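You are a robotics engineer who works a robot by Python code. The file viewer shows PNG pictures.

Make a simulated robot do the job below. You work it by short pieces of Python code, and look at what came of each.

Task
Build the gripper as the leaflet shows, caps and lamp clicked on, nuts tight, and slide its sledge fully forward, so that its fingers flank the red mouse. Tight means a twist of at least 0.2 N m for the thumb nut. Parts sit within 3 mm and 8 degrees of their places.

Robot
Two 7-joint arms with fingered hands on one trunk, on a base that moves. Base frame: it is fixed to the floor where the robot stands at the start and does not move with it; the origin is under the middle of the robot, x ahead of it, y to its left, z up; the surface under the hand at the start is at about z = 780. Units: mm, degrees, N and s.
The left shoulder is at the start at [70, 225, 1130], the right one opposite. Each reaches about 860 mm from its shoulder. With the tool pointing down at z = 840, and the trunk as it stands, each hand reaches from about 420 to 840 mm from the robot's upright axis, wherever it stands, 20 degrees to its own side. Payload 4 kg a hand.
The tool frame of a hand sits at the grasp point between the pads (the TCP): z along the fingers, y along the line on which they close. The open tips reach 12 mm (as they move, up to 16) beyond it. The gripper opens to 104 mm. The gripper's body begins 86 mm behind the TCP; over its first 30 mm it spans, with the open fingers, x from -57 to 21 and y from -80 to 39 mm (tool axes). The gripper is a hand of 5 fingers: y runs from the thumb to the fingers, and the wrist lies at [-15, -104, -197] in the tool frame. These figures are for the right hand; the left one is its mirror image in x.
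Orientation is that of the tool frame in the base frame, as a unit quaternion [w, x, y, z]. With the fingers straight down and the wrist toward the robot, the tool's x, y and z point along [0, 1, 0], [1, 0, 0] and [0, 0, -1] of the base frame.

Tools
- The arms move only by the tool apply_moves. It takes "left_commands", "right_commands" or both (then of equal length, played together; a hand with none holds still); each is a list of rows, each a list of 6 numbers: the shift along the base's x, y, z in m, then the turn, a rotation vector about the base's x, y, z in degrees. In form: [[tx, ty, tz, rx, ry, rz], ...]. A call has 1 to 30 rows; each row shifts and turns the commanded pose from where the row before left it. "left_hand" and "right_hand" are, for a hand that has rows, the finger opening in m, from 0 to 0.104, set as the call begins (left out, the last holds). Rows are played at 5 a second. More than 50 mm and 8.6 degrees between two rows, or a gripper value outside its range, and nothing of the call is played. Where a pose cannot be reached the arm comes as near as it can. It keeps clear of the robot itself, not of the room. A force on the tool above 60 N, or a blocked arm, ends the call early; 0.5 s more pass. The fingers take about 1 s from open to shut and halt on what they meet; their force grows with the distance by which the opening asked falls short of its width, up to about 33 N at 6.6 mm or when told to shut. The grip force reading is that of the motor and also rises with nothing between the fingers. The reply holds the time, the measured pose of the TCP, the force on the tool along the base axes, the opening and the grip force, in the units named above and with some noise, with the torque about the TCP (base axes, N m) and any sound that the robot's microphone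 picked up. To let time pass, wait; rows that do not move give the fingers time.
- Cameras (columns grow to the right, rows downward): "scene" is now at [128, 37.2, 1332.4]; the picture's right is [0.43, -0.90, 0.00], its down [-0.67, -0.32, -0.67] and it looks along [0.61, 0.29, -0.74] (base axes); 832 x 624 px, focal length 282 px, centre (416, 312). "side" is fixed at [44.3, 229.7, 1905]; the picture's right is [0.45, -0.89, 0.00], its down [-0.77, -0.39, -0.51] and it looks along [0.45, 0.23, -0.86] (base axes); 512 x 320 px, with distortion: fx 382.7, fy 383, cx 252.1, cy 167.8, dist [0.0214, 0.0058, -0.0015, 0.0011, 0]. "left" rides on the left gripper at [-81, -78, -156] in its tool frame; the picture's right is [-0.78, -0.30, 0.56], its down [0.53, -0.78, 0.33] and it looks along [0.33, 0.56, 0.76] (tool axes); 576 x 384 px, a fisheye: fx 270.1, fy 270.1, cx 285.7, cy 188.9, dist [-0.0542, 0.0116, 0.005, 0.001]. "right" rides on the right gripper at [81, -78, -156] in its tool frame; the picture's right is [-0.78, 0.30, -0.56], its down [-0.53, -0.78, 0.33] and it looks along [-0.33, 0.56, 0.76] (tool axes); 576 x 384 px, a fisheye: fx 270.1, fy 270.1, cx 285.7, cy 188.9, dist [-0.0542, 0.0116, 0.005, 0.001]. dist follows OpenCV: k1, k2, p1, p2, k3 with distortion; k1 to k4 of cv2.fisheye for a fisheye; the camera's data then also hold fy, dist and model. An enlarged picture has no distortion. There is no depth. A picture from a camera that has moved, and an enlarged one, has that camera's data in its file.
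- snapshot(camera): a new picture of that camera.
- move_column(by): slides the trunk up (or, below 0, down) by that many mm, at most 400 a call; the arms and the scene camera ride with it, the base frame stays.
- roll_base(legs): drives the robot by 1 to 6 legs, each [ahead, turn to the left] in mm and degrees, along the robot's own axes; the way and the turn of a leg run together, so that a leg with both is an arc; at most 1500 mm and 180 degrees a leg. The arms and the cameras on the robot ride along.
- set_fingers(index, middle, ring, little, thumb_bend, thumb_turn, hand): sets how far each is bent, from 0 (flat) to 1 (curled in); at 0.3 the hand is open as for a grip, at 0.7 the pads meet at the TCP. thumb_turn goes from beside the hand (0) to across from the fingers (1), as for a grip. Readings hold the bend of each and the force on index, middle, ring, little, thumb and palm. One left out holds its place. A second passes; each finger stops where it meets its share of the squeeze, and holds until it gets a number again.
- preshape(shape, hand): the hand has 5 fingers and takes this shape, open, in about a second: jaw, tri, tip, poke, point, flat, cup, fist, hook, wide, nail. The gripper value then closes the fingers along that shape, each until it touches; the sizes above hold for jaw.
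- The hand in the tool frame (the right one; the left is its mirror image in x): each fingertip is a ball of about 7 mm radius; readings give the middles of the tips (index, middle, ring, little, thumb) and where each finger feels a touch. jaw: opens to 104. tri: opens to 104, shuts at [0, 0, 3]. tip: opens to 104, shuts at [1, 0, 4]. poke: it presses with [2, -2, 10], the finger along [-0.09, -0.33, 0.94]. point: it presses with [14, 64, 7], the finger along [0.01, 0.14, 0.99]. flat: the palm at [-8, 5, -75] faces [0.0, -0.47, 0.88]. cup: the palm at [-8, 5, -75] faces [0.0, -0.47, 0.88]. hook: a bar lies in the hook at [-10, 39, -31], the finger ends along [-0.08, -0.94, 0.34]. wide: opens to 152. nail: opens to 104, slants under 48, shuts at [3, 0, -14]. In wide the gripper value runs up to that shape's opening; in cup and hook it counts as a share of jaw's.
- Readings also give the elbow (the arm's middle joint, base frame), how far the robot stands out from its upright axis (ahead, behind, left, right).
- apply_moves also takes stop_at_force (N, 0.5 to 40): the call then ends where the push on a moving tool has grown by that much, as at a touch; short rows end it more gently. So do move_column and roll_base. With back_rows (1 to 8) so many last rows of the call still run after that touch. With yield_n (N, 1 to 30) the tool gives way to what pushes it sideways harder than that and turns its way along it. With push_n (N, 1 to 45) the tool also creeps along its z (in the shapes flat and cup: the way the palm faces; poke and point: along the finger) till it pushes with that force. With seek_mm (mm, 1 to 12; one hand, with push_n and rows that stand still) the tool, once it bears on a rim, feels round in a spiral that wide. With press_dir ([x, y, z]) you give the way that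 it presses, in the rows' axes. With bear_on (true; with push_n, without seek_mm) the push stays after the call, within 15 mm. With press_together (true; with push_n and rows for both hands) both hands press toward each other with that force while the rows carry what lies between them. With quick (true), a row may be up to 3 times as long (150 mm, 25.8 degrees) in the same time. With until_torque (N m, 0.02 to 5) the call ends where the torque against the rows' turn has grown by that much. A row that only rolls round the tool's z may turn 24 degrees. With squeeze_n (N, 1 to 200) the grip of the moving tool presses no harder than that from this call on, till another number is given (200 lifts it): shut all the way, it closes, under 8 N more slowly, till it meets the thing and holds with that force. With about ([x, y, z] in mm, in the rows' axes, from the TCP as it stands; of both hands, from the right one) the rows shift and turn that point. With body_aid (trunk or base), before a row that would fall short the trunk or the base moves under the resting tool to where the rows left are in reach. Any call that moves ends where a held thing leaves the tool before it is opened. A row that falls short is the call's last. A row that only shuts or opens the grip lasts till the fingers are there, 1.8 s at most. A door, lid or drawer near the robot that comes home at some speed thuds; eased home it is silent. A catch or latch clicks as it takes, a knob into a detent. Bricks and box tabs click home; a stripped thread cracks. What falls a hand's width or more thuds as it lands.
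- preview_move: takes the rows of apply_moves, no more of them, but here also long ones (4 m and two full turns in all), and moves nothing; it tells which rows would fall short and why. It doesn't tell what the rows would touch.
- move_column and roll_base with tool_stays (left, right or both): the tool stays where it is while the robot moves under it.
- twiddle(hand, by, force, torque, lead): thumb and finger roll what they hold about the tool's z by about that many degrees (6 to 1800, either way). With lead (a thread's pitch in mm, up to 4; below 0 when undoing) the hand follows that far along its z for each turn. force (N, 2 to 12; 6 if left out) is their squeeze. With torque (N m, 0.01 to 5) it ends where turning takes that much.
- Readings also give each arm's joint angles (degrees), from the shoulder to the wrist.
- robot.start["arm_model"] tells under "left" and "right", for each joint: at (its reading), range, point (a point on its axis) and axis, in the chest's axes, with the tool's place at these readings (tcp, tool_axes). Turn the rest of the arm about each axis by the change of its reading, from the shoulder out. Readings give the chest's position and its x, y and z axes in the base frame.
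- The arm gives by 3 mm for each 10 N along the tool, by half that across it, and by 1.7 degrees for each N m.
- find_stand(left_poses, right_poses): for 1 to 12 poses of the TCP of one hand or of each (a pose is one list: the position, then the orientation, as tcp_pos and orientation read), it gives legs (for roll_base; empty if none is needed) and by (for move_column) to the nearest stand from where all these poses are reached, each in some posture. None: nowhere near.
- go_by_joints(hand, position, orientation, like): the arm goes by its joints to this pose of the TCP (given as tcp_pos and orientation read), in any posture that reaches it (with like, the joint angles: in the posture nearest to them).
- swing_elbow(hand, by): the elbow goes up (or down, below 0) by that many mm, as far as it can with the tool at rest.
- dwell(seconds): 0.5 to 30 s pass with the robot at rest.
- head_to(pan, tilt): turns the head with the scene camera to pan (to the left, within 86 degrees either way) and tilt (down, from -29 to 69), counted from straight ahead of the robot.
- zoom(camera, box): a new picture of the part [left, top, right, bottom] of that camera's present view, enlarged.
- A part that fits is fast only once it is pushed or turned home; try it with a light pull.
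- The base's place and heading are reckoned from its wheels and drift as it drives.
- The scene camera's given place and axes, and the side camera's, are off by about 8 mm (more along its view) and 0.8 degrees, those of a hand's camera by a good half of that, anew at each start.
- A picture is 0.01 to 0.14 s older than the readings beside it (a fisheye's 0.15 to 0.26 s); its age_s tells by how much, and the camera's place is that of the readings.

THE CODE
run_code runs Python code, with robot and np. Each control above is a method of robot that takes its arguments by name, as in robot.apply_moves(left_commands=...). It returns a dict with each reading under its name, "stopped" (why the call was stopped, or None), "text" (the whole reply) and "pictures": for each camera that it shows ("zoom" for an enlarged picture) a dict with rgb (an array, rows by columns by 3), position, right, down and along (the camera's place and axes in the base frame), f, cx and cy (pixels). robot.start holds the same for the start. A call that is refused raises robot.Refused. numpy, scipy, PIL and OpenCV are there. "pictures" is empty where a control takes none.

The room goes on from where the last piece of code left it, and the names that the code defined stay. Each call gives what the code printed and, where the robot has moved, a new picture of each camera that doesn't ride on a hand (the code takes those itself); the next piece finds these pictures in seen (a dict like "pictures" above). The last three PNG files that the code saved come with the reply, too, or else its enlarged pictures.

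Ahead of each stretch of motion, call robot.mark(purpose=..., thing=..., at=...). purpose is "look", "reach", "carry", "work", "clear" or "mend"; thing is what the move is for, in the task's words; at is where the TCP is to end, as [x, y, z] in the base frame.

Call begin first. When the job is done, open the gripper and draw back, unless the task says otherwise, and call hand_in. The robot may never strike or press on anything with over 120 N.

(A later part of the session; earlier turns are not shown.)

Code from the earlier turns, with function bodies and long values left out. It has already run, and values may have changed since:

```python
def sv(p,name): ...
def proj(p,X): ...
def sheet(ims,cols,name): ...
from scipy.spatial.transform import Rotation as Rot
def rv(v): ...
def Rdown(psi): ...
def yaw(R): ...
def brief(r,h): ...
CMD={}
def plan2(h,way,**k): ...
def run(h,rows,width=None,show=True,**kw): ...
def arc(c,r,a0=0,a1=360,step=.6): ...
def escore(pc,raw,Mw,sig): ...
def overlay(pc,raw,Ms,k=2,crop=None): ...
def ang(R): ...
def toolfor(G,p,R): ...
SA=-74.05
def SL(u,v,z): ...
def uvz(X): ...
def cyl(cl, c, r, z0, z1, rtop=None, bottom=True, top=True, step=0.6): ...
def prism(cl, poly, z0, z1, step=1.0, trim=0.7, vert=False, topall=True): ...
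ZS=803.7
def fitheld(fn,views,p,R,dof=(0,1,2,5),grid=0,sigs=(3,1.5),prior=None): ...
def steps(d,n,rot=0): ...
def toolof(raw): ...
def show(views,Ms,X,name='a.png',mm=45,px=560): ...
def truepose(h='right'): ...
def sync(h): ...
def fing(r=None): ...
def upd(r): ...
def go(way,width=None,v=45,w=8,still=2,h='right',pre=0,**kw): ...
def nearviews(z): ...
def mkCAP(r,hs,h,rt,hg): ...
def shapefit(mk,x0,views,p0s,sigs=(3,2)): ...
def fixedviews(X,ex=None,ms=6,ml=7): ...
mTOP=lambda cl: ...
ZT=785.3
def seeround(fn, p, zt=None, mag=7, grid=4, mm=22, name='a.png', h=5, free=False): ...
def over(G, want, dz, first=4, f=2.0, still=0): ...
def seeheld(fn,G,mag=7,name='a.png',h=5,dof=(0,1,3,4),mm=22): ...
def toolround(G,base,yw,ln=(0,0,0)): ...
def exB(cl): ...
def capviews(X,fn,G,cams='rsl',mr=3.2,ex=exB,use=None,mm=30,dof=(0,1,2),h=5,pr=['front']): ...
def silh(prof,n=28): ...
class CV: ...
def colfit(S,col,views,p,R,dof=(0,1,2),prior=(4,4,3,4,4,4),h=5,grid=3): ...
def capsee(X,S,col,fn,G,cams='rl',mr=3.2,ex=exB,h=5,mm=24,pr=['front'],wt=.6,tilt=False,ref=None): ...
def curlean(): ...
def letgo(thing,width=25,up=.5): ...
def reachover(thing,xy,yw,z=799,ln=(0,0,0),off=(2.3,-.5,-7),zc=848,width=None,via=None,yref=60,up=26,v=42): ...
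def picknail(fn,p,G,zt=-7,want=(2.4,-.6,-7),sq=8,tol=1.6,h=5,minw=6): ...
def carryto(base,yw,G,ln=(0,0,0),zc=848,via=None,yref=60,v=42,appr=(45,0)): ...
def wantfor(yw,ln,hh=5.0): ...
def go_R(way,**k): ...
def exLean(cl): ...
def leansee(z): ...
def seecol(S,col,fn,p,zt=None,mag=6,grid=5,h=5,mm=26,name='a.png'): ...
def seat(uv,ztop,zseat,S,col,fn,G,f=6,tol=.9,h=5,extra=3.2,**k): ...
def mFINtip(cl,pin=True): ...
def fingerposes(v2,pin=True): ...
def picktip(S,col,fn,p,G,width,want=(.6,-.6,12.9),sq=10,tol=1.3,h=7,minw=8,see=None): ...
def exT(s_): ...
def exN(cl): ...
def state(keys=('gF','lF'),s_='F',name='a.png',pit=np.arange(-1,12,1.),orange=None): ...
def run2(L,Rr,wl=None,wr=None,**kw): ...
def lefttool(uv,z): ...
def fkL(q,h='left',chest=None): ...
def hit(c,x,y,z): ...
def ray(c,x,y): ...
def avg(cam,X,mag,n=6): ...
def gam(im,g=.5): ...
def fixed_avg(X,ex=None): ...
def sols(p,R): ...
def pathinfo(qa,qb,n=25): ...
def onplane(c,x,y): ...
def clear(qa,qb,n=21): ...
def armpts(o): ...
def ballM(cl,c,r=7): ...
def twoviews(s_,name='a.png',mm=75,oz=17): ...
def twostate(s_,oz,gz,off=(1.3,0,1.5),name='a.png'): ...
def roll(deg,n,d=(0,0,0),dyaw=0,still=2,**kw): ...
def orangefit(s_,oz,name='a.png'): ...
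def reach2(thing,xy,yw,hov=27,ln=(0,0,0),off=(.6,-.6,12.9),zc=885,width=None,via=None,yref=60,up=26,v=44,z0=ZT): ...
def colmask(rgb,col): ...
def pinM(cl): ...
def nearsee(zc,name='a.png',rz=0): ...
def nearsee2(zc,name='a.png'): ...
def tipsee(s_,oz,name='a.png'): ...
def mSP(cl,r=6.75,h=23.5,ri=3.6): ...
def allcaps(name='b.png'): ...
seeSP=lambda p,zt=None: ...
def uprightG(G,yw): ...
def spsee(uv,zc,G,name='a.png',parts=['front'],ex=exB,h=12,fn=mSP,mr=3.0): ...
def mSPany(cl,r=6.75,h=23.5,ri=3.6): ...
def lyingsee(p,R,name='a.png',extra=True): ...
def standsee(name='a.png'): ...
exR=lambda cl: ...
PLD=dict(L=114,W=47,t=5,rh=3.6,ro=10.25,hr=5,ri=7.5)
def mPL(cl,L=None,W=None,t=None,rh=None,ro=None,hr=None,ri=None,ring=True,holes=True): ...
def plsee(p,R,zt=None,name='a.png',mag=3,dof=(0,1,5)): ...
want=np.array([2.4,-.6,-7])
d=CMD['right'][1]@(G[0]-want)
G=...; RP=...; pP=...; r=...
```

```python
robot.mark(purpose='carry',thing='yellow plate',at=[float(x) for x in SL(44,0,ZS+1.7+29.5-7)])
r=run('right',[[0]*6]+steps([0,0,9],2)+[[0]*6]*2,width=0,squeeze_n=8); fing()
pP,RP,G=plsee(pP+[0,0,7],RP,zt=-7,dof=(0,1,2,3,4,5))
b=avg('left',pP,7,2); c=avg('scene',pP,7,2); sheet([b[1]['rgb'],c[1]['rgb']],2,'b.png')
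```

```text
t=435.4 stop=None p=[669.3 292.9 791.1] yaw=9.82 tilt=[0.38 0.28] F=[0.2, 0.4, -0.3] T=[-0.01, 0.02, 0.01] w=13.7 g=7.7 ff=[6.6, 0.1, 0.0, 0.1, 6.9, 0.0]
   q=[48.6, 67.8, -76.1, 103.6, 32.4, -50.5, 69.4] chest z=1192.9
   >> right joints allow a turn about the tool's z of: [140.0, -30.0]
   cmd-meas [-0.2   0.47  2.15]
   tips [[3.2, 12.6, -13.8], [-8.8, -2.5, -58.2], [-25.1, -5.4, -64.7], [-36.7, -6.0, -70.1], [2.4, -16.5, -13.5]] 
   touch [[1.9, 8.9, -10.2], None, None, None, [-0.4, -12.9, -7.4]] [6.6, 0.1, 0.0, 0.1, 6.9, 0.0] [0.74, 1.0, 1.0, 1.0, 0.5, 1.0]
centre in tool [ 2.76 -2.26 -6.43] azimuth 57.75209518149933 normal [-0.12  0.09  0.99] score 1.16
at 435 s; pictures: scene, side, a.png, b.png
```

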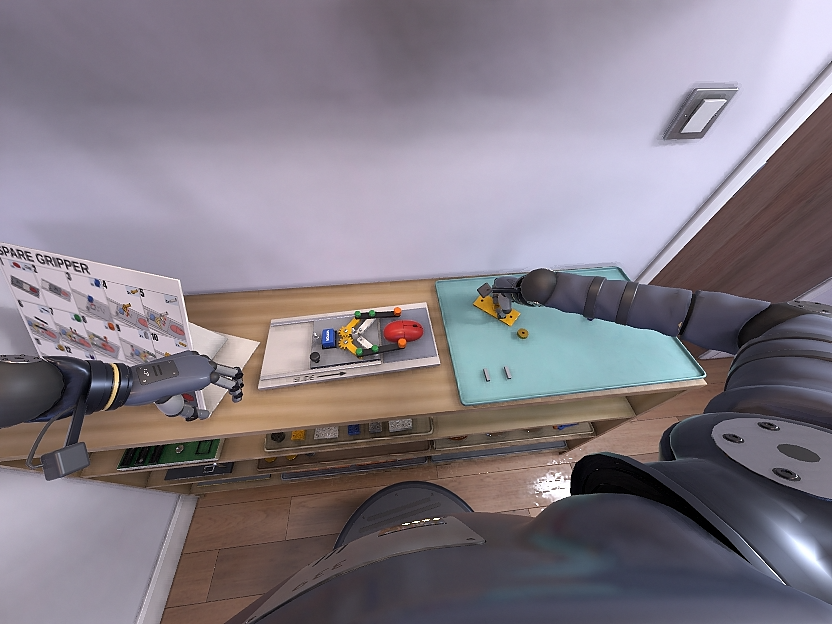

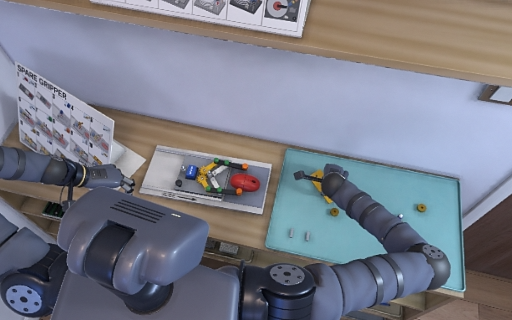

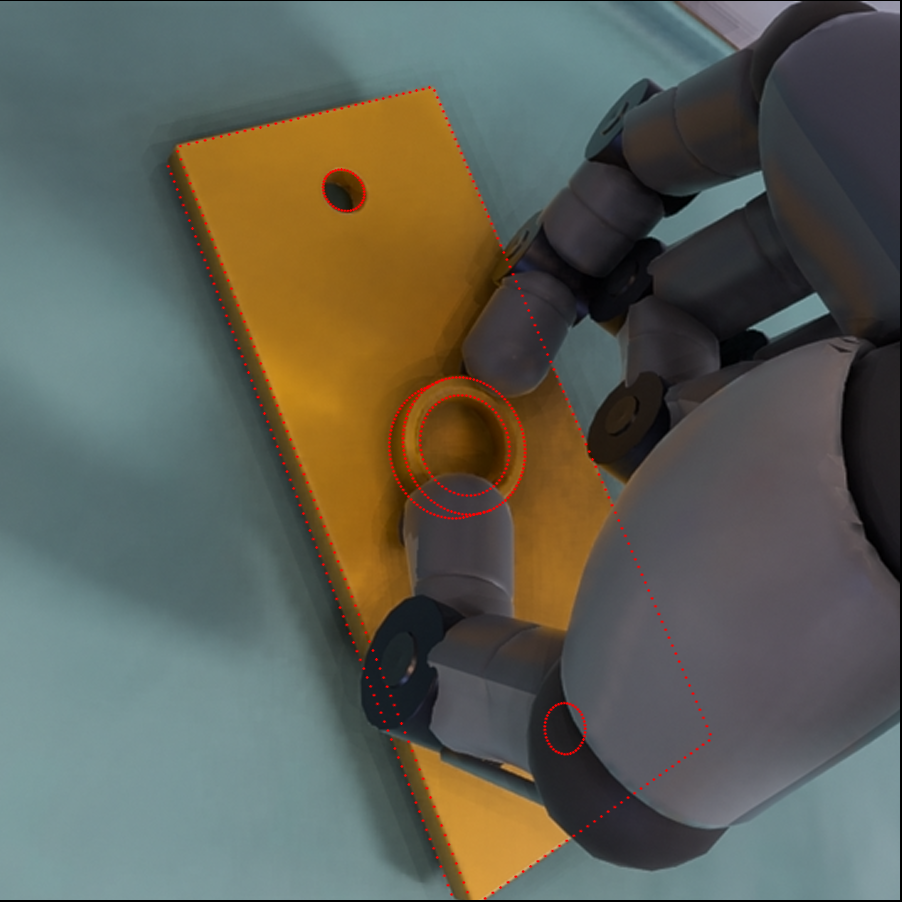

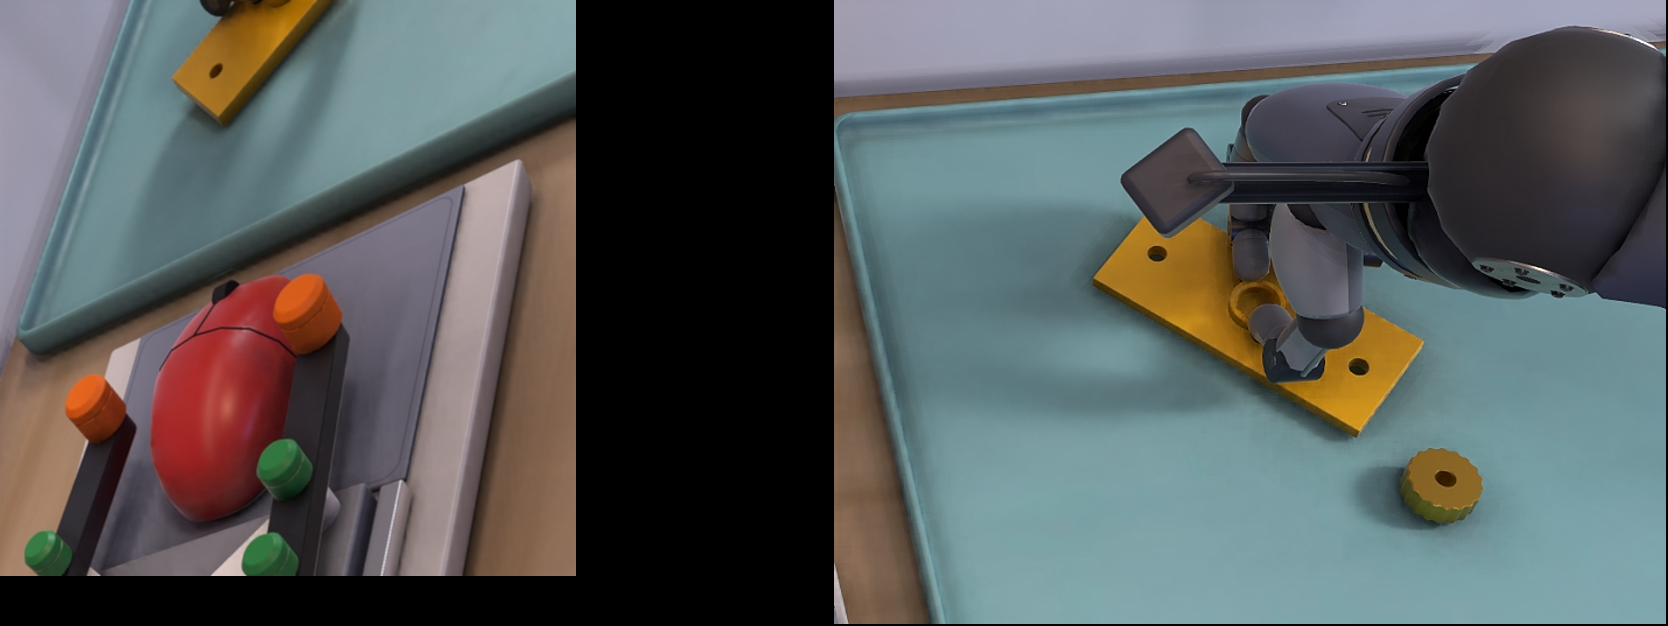

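```python
GP=G; print(GP[0])
def platepose(c,az): return np.array(c,float),rv([0,0,az])
tpA,ywA,lnA=toolfor(GP,[640,350,815],rv([0,0,70])); print(tpA,ywA,lnA)
tpE,ywE,lnE=toolfor(GP,SL(44,0,ZS+1.7+42+6+7),rv([0,0,SA+180])); print(tpE,ywE,lnE)
r=go([(tpA,ywA,lnA)],v=14,w=3,still=3); fing()
tq,tR=truepose(); pP,RP,G=plsee(tq+tR@GP[0],tR@GP[1],dof=(0,1,2,3,4,5)); print('drift',G[0]-GP[0],np.degrees(Rot.from_matrix(G[1]@GP[1].T).as_rotvec()))
```

```text
[ 2.76 -2.26 -6.43]
[642.19 348.73 808.1 ] 22.285844672286686 [ 3.83  8.01 -0.34]
[511.63 683.92 853.5 ] 58.23584467228669 [-1.6   8.74 -0.34]
rows 10 wall 93
t=437.6 stop=None p=[644.1 347.  808.3] yaw=22.04 tilt=[3.73 7.58] F=[-0.1, 0.5, 0.0] T=[-0.01, 0.01, -0.01] w=11.7 g=8.1 ff=[7.7, 0.1, 0.1, 0.0, 7.8, 0.0]
   q=[52.6, 65.4, -76.1, 104.1, 48.8, -47.9, 53.1] chest z=1192.9
   >> right joints allow a turn about the tool's z of: [150.0, -180.0]
   cmd-meas [-1.91  1.73 -0.2 ]
   tips [[3.2, 13.2, -13.9], [-8.9, -2.0, -58.9], [-25.3, -5.2, -66.1], [-36.7, -4.3, -70.9], [3.2, -16.3, -13.5]] 
   touch [[3.3, 8.9, -5.3], None, None, None, [2.2, -10.9, -7.3]] [7.7, 0.1, 0.1, 0.0, 7.8, 0.0] [0.73, 1.0, 1.0, 1.0, 0.5, 1.0]
centre in tool [ 4.84 -2.11 -2.65] azimuth 71.38981050959883 normal [0.08 0.08 0.99] score 1.21
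drift [2.08 0.15 3.78] [ 6.2  -2.18 -0.36]
at 438 s; pictures: scene, side, a.png
```

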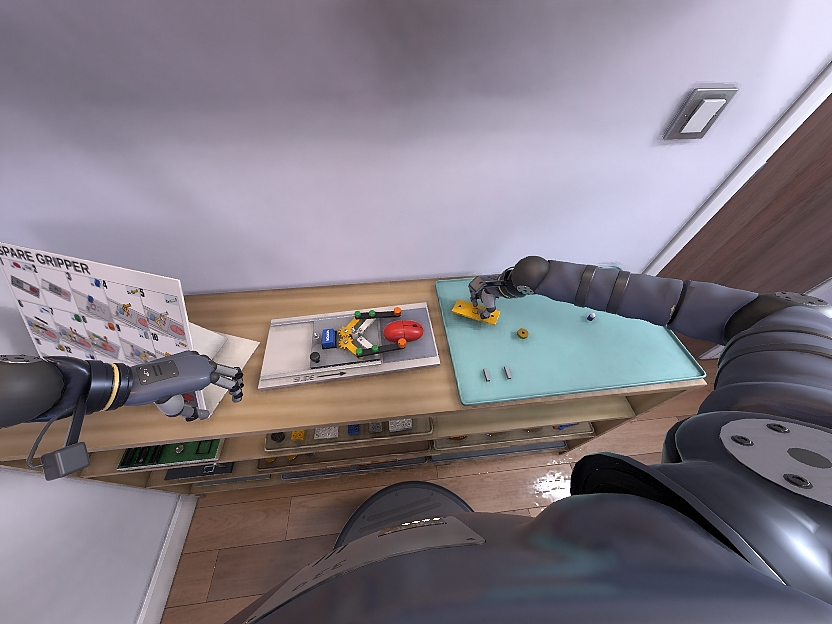

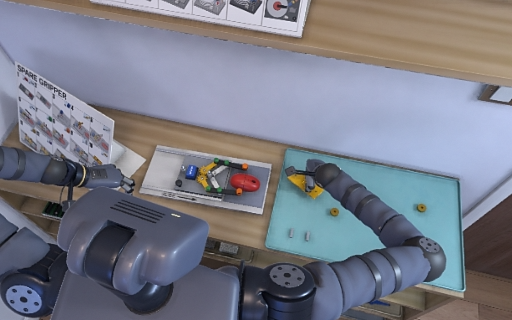

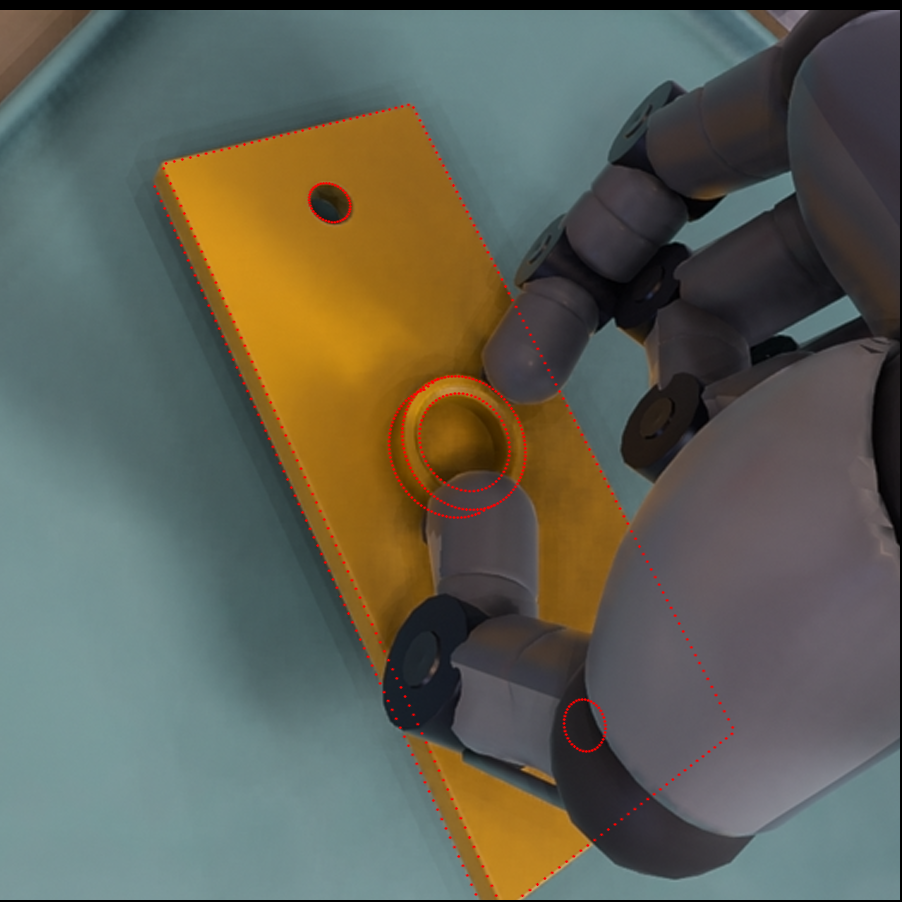

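```python
def pl3(p,R,name='a.png'):
    vs=[avg('right',p,3,3),avg('scene',p,6,3),avg('left',p,6,3)]; tq,tR=toolof(vs[0][1])
    p,R,Ms=fitheld(mPL,vs[:1],p,R,dof=(0,1,2,3,4,5),sigs=(1.6,1.1)); G=(tR.T@(p-tq),tR.T@R); print('centre in tool',G[0],'normal in tool',G[1][:,2]); return p,R,G,vs
pP,RP,Ga,va=pl3(pP,RP)
r=upd(robot.dwell(seconds=1.5)); fing()
pP,RP,Gb,vb=pl3(pP,RP); print('drift',Gb[0]-Ga[0],np.degrees(Rot.from_matrix(Gb[1]@Ga[1].T).as_rotvec()))
uv=proj(va[0][0],np.array([pP+RP@[44,0,0],pP])); print(uv)
z=avg('left',pP+[0,0,4],14,3); z2=avg('right',pP+[0,0,4],8,3); sheet([gam(z[1]['rgb'],.7),gam(z2[1]['rgb'],.7),np.clip(128+3*(va[0][1]['rgb'].astype(int)-vb[0][1]['rgb']),0,255).astype(np.uint8)],3,'a.png')
```

```text
centre in tool [ 4.83 -2.12 -2.68] normal in tool [ 0.15  0.   -0.99]
   tips [[4.1, 12.8, -14.6], [-8.9, -2.0, -58.9], [-25.3, -5.2, -66.1], [-36.7, -4.3, -70.9], [3.2, -16.3, -13.5]] 
   touch [[4.0, 9.7, -6.1], None, None, None, [2.0, -11.4, -7.0]] [8.1, 0.1, 0.0, 0.1, 8.3, 0.0] [0.74, 1.0, 1.0, 1.0, 0.5, 1.0]
centre in tool [ 5.41 -2.18 -3.2 ] normal in tool [ 0.14 -0.07 -0.99]
drift [ 0.58 -0.06 -0.53] [-3.81  0.59 -2.98]
[[217.06 109.59]
 [290.45 256.6 ]]
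at 439 s; pictures: scene, side, a.png
```

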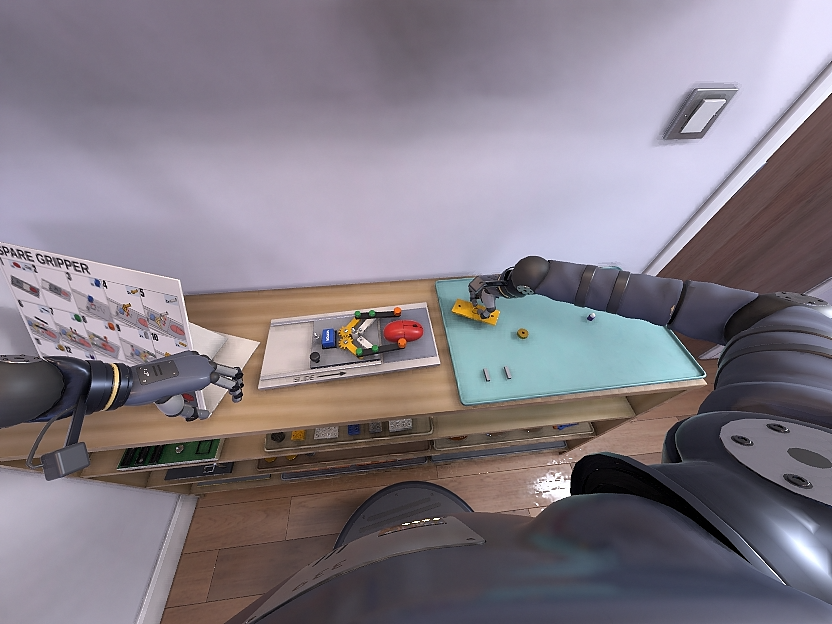

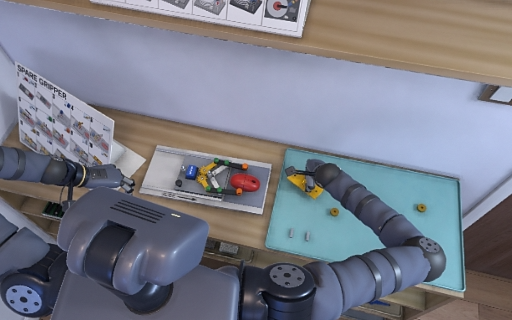

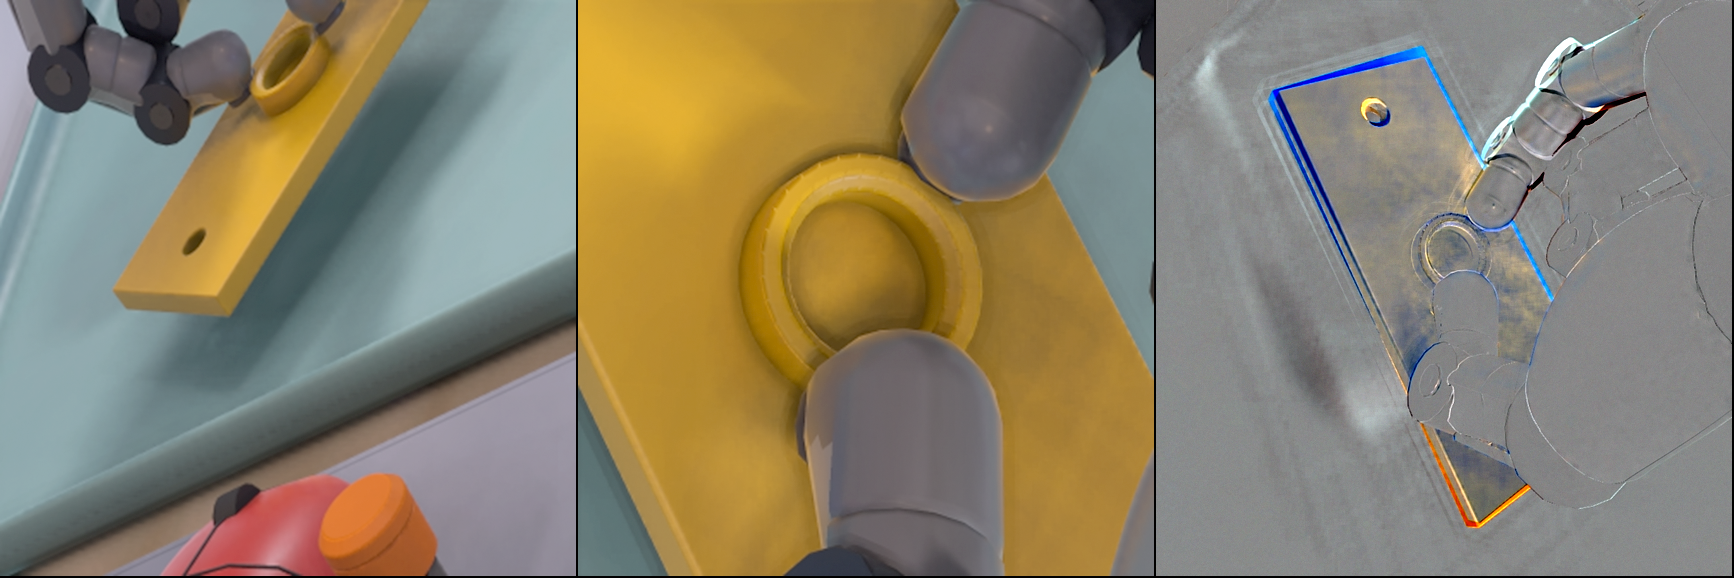

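```python
a=avg('scene',np.array([600,430,796.]),4,2); b=avg('right',np.array([630,430,796.]),2,2)
pts=np.array([SL(u,v,796) for u in (290,300,310,320) for v in np.arange(-60,160,4.)])
sheet([overlay(a[0],a[1],[pts],k=1),overlay(b[0],b[1],[pts],k=1)],2,'a.png'); print(uvz(pP),ang(RP))
```

```text
[399.51  33.61 810.34] 73.6480355838619
at 439 s; pictures: a.png
```

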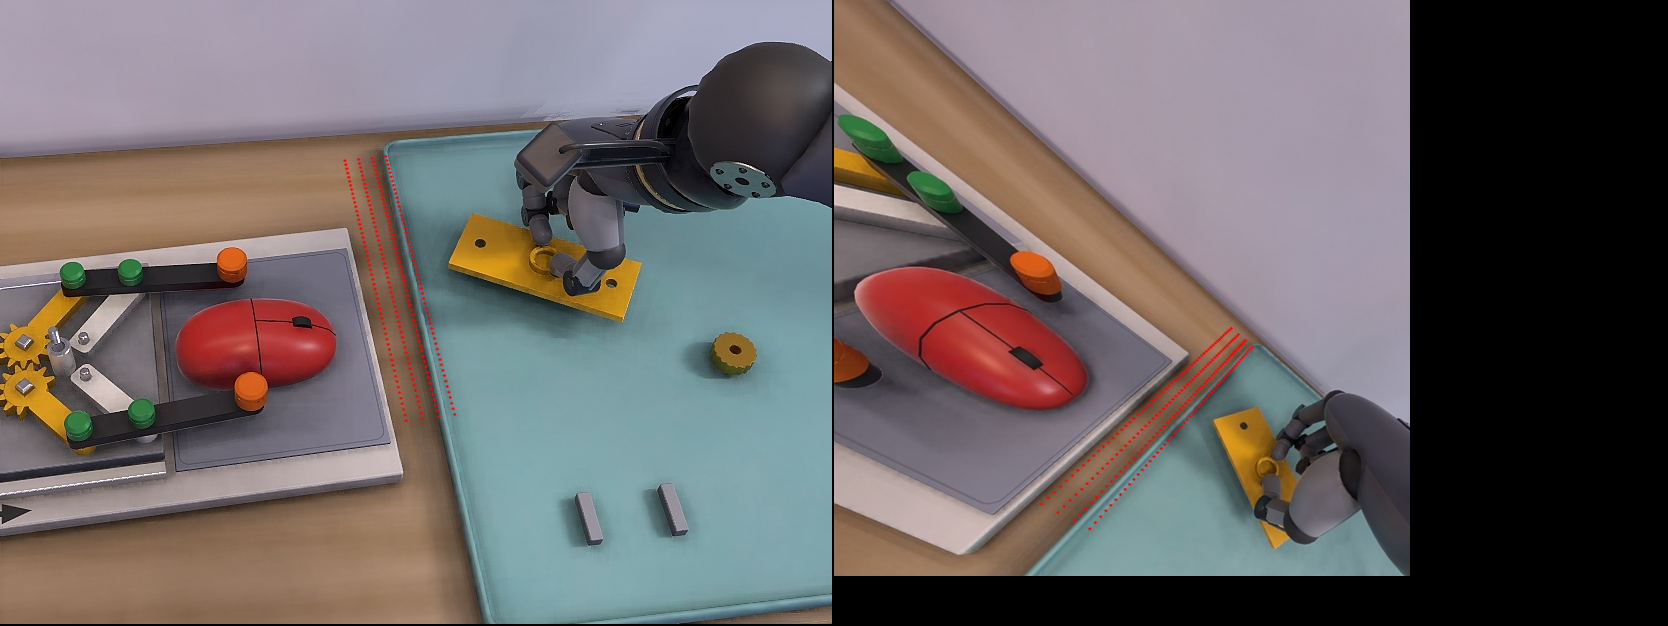

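```python
azr=103.5; Rpl=rv([0,0,azr])@rv([0,-6,0]); print(Rpl[:,0])
tpB,ywB,lnB=toolfor(Gb,SL(354,18,797.5),Rpl); print(tpB,ywB,lnB); p0=CMD['right'][0]; y0,l0=curlean()
robot.mark(purpose='mend',thing='yellow plate, rested on the tray rim for a firm grip',at=[float(x) for x in tpB])
r=go([((p0*.6+tpB*.4)*[1,1,0]+[0,0,p0[2]+9],y0+(ywB-y0)*.55,(l0+lnB)/2),(tpB+[0,0,9],ywB,lnB)],v=16,w=5,still=0); fing()
if not r['stopped']:
    r=run('right',steps([0,0,-12],5),stop_at_force=1.5); fing()
tq,tR=truepose(); pP,RP,G=plsee(tq+tR@Gb[0],tR@Gb[1],dof=(0,1,2,3,4,5)); print(uvz(pP))
z=avg('left',pP,7,2); sv(z[1],'b.png')
```

```text
[-0.23  0.97  0.1 ]
[616.54 389.47 793.17] 52.39861890563389 [ 7.53 10.32 -0.03]
rows 8 wall 85
t=441.2 stop=None p=[616.1 389.1 799.6] yaw=52.56 tilt=[7.5  9.95] F=[0.0, 0.3, -1.2] T=[0.0, -0.01, 0.01] w=12.5 g=7.9 ff=[8.2, 0.0, 0.0, 0.0, 8.4, 0.1]
   q=[54.4, 63.9, -80.1, 97.4, 83.5, -32.5, 1.7] chest z=1194.0
   >> right joints allow a turn about the tool's z of: [0.0, -160.0]
   cmd-meas [0.44 0.37 2.57]
   tips [[4.1, 12.8, -14.6], [-8.9, -2.0, -58.9], [-25.3, -5.2, -66.1], [-36.7, -4.3, -70.9], [3.2, -16.3, -13.5]] 
   touch [[3.9, 9.7, -7.2], None, None, None, [1.7, -10.0, -7.1]] [8.2, 0.0, 0.0, 0.0, 8.4, 0.1] [0.74, 1.0, 1.0, 1.0, 0.5, 1.0]
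t=442.6 stop=stopped in row 5 (right hand): the force on the tool changed by as much as was asked; the commanded pose now lies on the row's line, as far along as the tool got p=[617.5 388.  792.9] yaw=52.44 tilt=[ 7.65 10.01] F=[-0.4, 0.4, -0.3] T=[0.03, 0.01, 0.03] w=12.5 g=8.2 ff=[8.9, 0.0, 0.1, 0.0, 8.4, 0.0]
   q=[53.6, 63.5, -80.1, 96.5, 83.6, -31.7, 1.0] chest z=1194.0
   >> right joints allow a turn about the tool's z of: [0.0, 0.0]
   >> stopped in row 5 (right hand): the force on the tool changed by as much as was asked; the commanded pose now lies on the row's line, as far along as the tool got
   cmd-meas [-1.42  0.22 -0.68]
   tips [[3.2, 13.2, -13.3], [-8.9, -2.0, -58.9], [-25.3, -5.2, -66.1], [-36.7, -4.3, -70.9], [3.2, -16.3, -13.5]] 
   touch [[4.7, 9.0, -6.7], None, None, None, [2.9, -11.6, -7.5]] [8.9, 0.0, 0.1, 0.0, 8.4, 0.0] [0.73, 1.0, 1.0, 1.0, 0.5, 1.0]
centre in tool [ 5.69 -1.9  -3.36] azimuth 100.34100351693482 normal [ 0.02 -0.1   1.  ] score 1.29
[354.7   17.25 796.72]
at 443 s; pictures: scene, side, a.png, b.png
```

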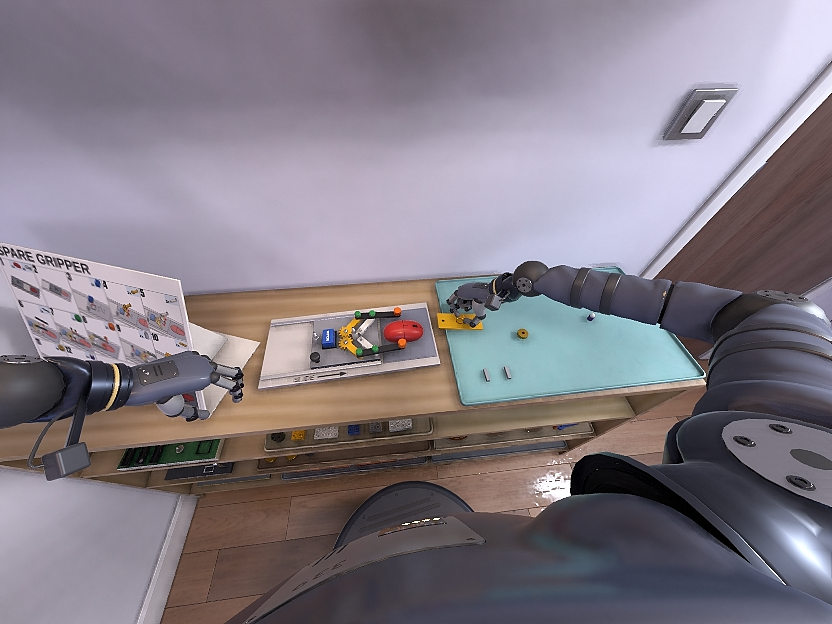

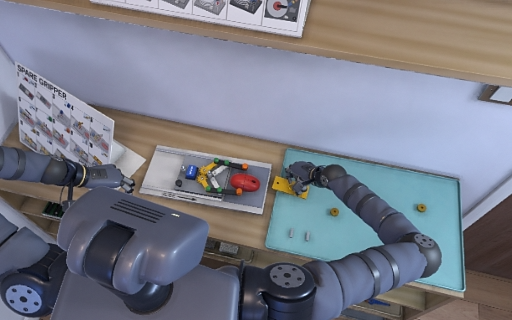

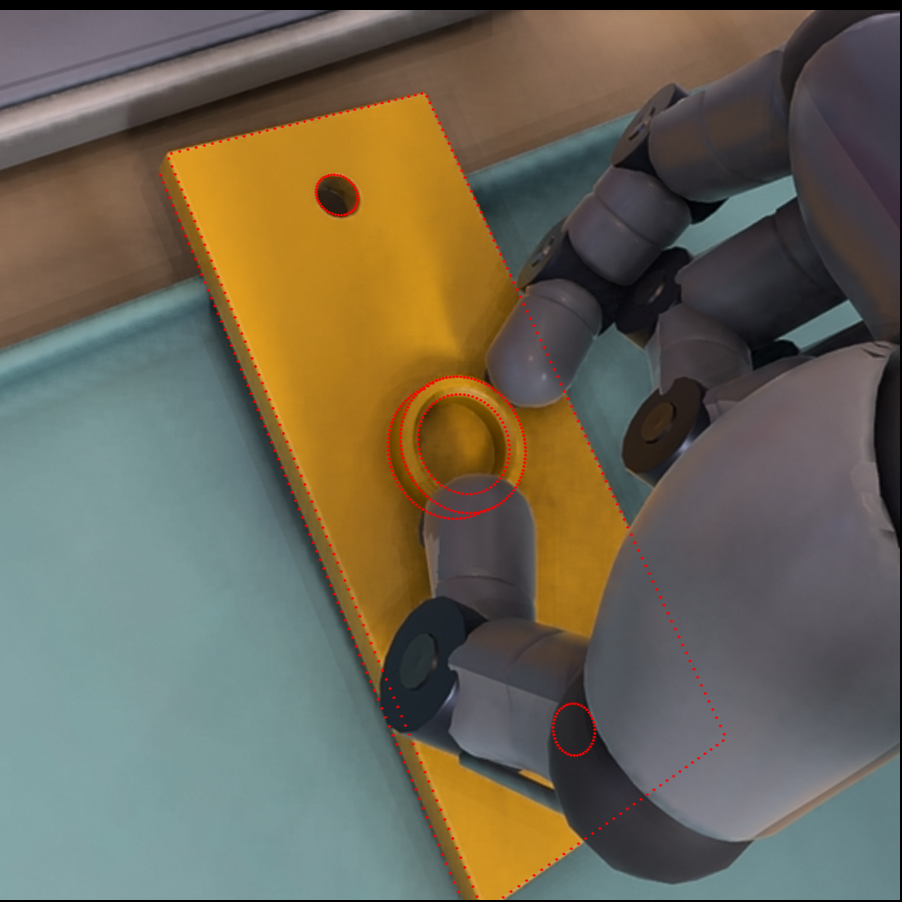

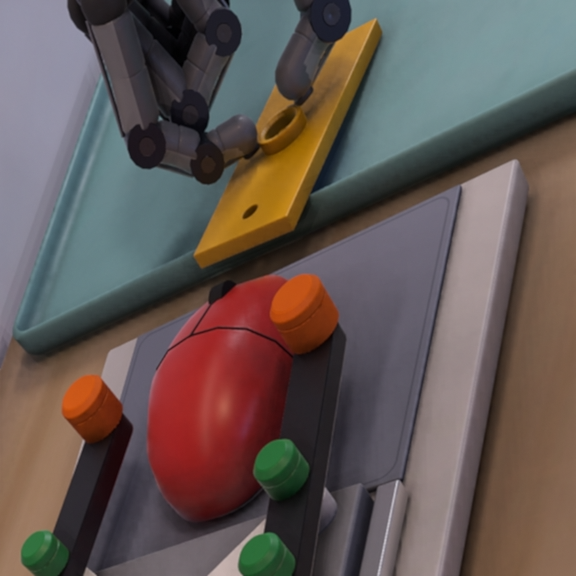

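```python
import inspect
a=avg('scene',pP,3.5,3); b=avg('right',pP,1.6,2); 
s=robot.snapshot(camera='scene')['pictures']['scene']['rgb']
from PIL import Image
Image.fromarray(a[1]['rgb']).save('a.png'); Image.fromarray(b[1]['rgb']).save('b.png'); Image.fromarray(s).save('c.png')
print(PLD)
```

```text
{'L': 114.6, 'W': 47, 't': 6, 'rh': 3.5, 'ro': 10.25, 'hr': 5, 'ri': 7.5}
at 443 s; pictures: a.png, b.png, c.png
```

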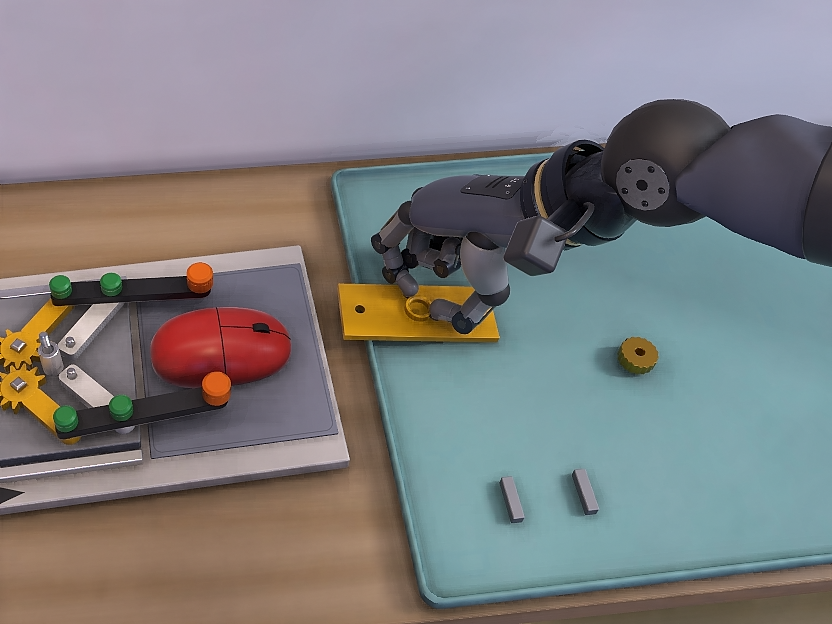

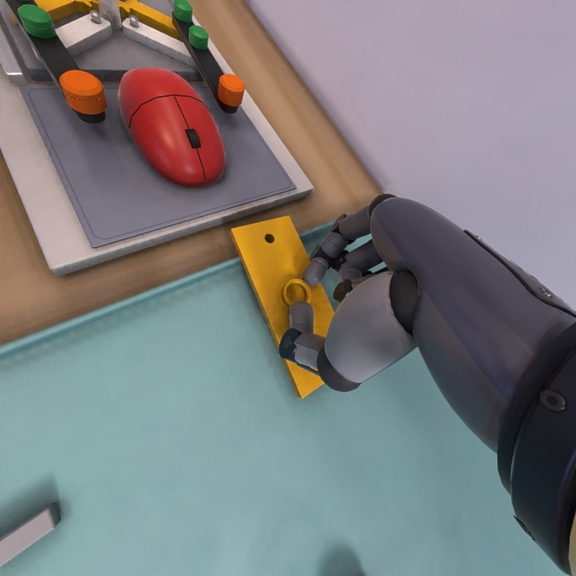

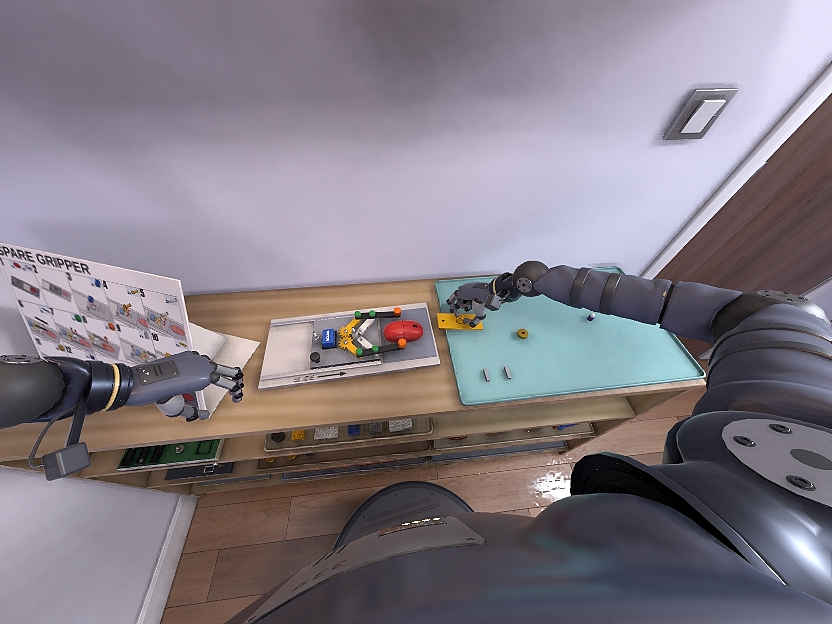

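```python
RT=RP@np.diag([1,-1,-1.]); ywP=yaw(RT); lnP=np.degrees(Rot.from_matrix(RT@Rdown(ywP).T).as_rotvec()); print(ywP,lnP)
robot.mark(purpose='mend',thing='yellow plate',at=[float(pP[0]),float(pP[1]),797.])
sync('right')
r=run('right',steps([0,0,.8],1)+[[0]*6],width=33)
p0=CMD['right'][0]; y0,l0=curlean()
hov=np.r_[pP[:2],0]+RP[:,0]*3; hov[2]=796.7; hov=hov-RT[:,2]*36
r=go([(p0+[0,0,12],y0,l0),(hov,ywP,lnP)],v=30,w=7.5,still=0)
r=upd(robot.preshape(shape='tri',hand='right')); brief(r,'right'); fing()
pP2,RP2,G=plsee(pP,RP,dof=(0,1,5)); print(pP2-pP)
```

```text
10.339401154159928 [5.46 0.93 0.  ]
t=444.2 stop=None p=[616.7 387.4 794.7] yaw=52.45 tilt=[ 7.54 10.05] F=[0.3, 0.4, 0.2] T=[0.02, 0.01, -0.01] w=32.9 g=0.1 ff=[0.0, 0.0, 0.0, 0.0, 0.0, 0.0]
   q=[53.7, 63.5, -80.1, 96.6, 83.5, -31.9, 1.1] chest z=1194.1
   >> right joints allow a turn about the tool's z of: [0.0, 0.0]
   cmd-meas [-0.62  0.82 -1.68]
rows 7 wall 88
t=446.1 stop=None p=[612.5 388.7 834.7] yaw=10.14 tilt=[5.39 0.72] F=[0.8, 0.3, -0.8] T=[0.02, -0.03, -0.02] w=32.9 g=0.1 ff=[0.0, 0.1, 0.0, 0.0, 0.0, 0.0]
   q=[48.4, 61.1, -71.8, 116.6, 28.9, -65.3, 78.9] chest z=1194.1
   >> right joints allow a turn about the tool's z of: [110.0, -50.0]
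   cmd-meas [-1.36  0.48 -2.17]
t=447.0 stop=None p=[612.1 388.3 834.4] yaw=10.31 tilt=[5.46 0.82] F=[-0.5, 0.0, 0.2] T=[0.0, 0.03, 0.0] w=95.4 g=0.2 ff=[0.0, 0.0, 0.0, 0.1, 0.0, 0.1]
   q=[48.5, 61.1, -71.8, 116.6, 29.1, -65.2, 78.7] chest z=1194.1
   tips [[7.4, 55.2, 3.6], [-8.8, 53.9, 4.5], [-25.3, -7.5, -54.4], [-35.3, -7.7, -61.9], [1.1, -59.0, 1.9]] 
   touch None [0.0, 0.0, 0.0, 0.1, 0.0, 0.1] [0.32, 0.35, 0.95, 0.96, 0.18, 0.99]
centre in tool [-2.51 -0.61 37.68] azimuth 100.49206748183273 normal [ 0.02 -0.1   1.  ] score 1.43
[ 1.05 -0.41  0.  ]
at 447 s; pictures: scene, side, a.png
```

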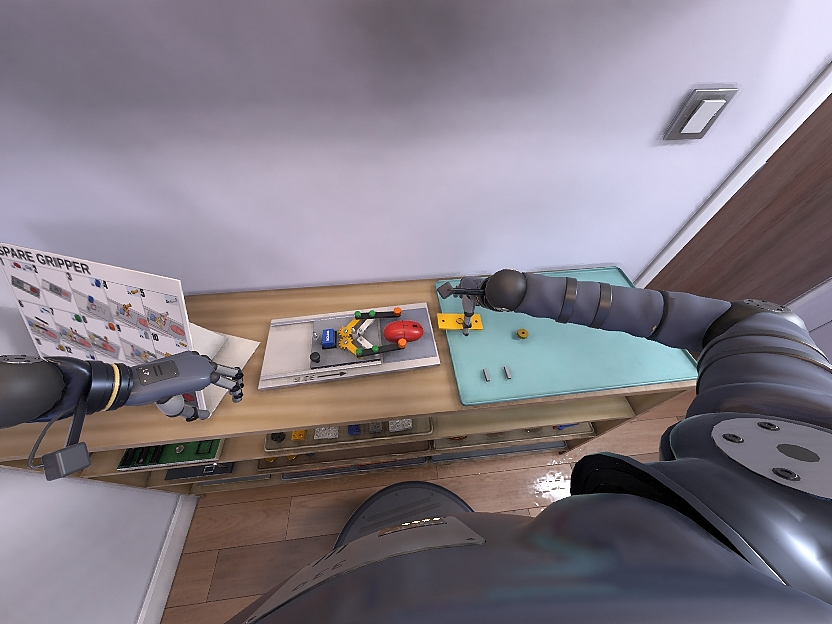

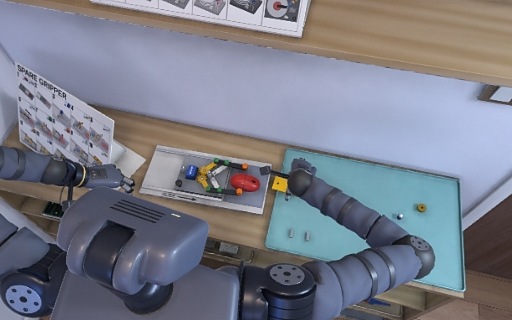

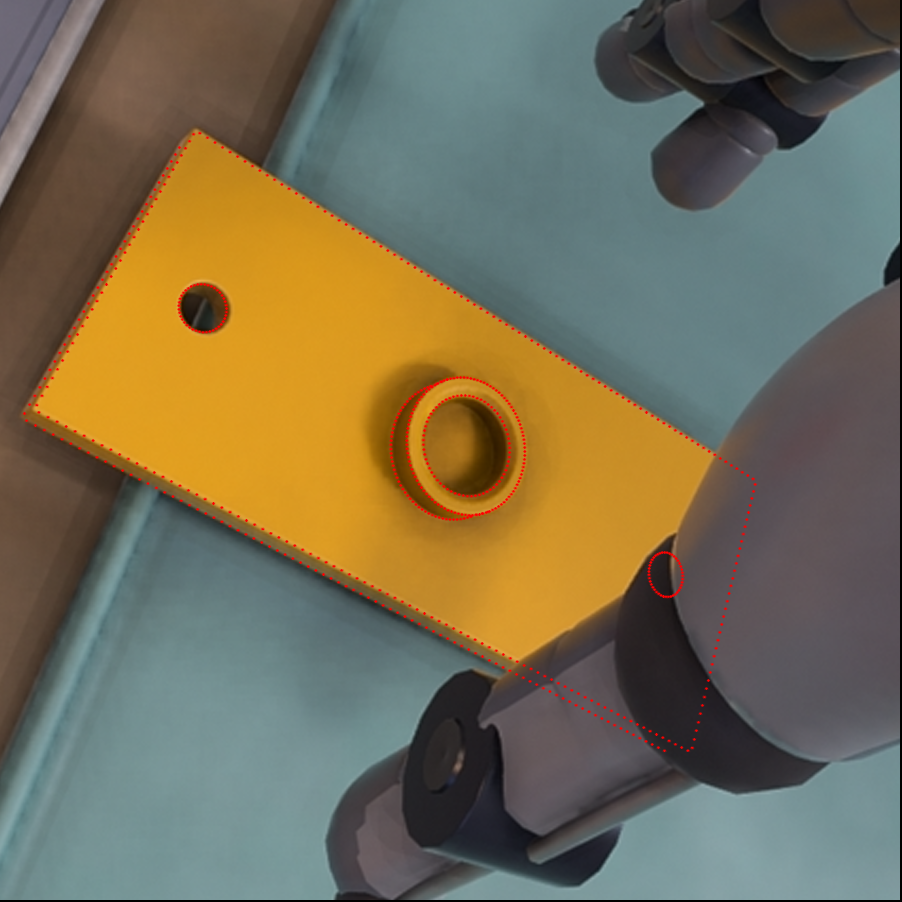

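```python
pP,RP=pP2,RP2
print([ (j['range']) for j in robot.start['arm_model']['right']['joints']] if 'joints' in robot.start['arm_model']['right'] else robot.start['arm_model']['right'])
rows=plan2('right',[(np.r_[pP[:2],860],12,np.zeros(3)),(SL(44,0,ZS+60),16,np.zeros(3)),(SL(44,0,ZS+30),16,np.zeros(3))],v=45,w=8)
print(robot.preview_move(right_commands=rows)['text'])
R=CMD['right'][1]; tq,tR=truepose()
d=tR@(G[0]-np.array([-2.0,-.8,0.8])); print(d)
robot.mark(purpose='mend',thing='yellow plate',at=[float(x) for x in tq+d])
r=run('right',steps(d*(26/37),3),width=64); fing()
r=run('right',steps(d*(11/37),3)+[[0]*6],stop_at_force=2); fing()
pP2,RP2,G=plsee(pP,RP,dof=(0,1,5)); print(pP2-pP)
```

```text
{'at': [96.47, 22.72, -68.78, 98.09, -117.03, 101.16, -112.62], 'range': [[-66.0, 170.0], [-23.0, 147.0], [-147.0, 147.0], [2.0, 144.0], [-164.0, 164.0], [-115.0, 115.0], [-172.0, 172.0]], 'point': [[69.8, -155.2, 0.1], [69.8, -225.2, 0.0], [160.6, -263.4, 10.3], [378.6, -335.4, 42.4], [416.0, -250.8, 83.4], [454.9, -59.9, 163.9], [488.0, -59.9, 120.0]], 'axis': [[0.0, -1.0, -0.0001], [0.1128, 0.0001, -0.9936], [0.9165, -0.3863, 0.104], [-0.2441, -0.3341, 0.9104], [0.1848, 0.9056, 0.3818], [-0.7371, 0.3847, -0.5556], [0.602, 0.0001, -0.7985]], 'slides': [False, False, False, False, False, False, False], 'tcp': [559.4, -44.9, -33.3], 'tool_axes': [[0.0, 1.0, 0.0001], [1.0, 0.0, 0.0002], [0.0002, 0.0001, -1.0]]}
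every row is in reach
right fingertips at the last pose, as now bent (base frame): [[564.0, 707.0, 832.0], [567.0, 691.0, 831.0], [511.0, 657.0, 890.0], [513.0, 647.0, 897.0], [454.0, 667.0, 834.0]]
[ -0.2    2.99 -36.76]
t=448.2 stop=None p=[612.4 389.2 806.7] yaw=10.31 tilt=[5.53 0.91] F=[-0.8, 0.7, -0.7] T=[0.02, 0.02, 0.01] w=61.0 g=0.0 ff=[0.0, 0.0, 0.1, 0.0, 0.0, 0.1]
   q=[47.4, 59.6, -74.5, 113.8, 25.8, -62.5, 80.8] chest z=1193.7
   >> right joints allow a turn about the tool's z of: [110.0, -40.0]
   cmd-meas [-1.4   2.07 -0.  ]
   tips [[8.4, 39.3, 3.5], [-8.2, 38.3, 3.3], [-25.7, -7.1, -55.5], [-36.2, -7.7, -63.7], [0.1, -35.7, 3.2]] 
   touch None [0.0, 0.0, 0.1, 0.0, 0.0, 0.1] [0.46, 0.45, 0.96, 0.97, 0.47, 0.99]
t=449.2 stop=None p=[610.4 391.1 799. ] yaw=10.31 tilt=[5.53 0.91] F=[-0.1, 0.9, 0.7] T=[0.02, -0.06, 0.0] w=64.3 g=0.0 ff=[0.0, 1.1, 0.0, 0.0, 0.0, 0.0]
   q=[46.4, 58.9, -74.8, 112.8, 24.4, -61.8, 81.3] chest z=1193.7
   >> right joints allow a turn about the tool's z of: [110.0, -40.0]
   cmd-meas [ 0.54  1.06 -3.23]
   tips [[8.8, 38.7, 4.5], [-8.2, 38.3, 3.3], [-24.8, -7.3, -54.6], [-35.2, -7.9, -61.8], [-0.4, -40.0, 3.3]] 
   touch [None, [-12.9, 38.9, 12.3], None, None, None] [0.0, 1.1, 0.0, 0.0, 0.0, 0.0] [0.45, 0.45, 0.95, 0.96, 0.46, 0.99]
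centre in tool [-1.92  0.06  0.97] azimuth 100.38241018812212 normal [ 0.02 -0.1   1.  ] score 1.22
[-0.89  1.17  0.  ]
at 449 s; pictures: scene, side, a.png
```

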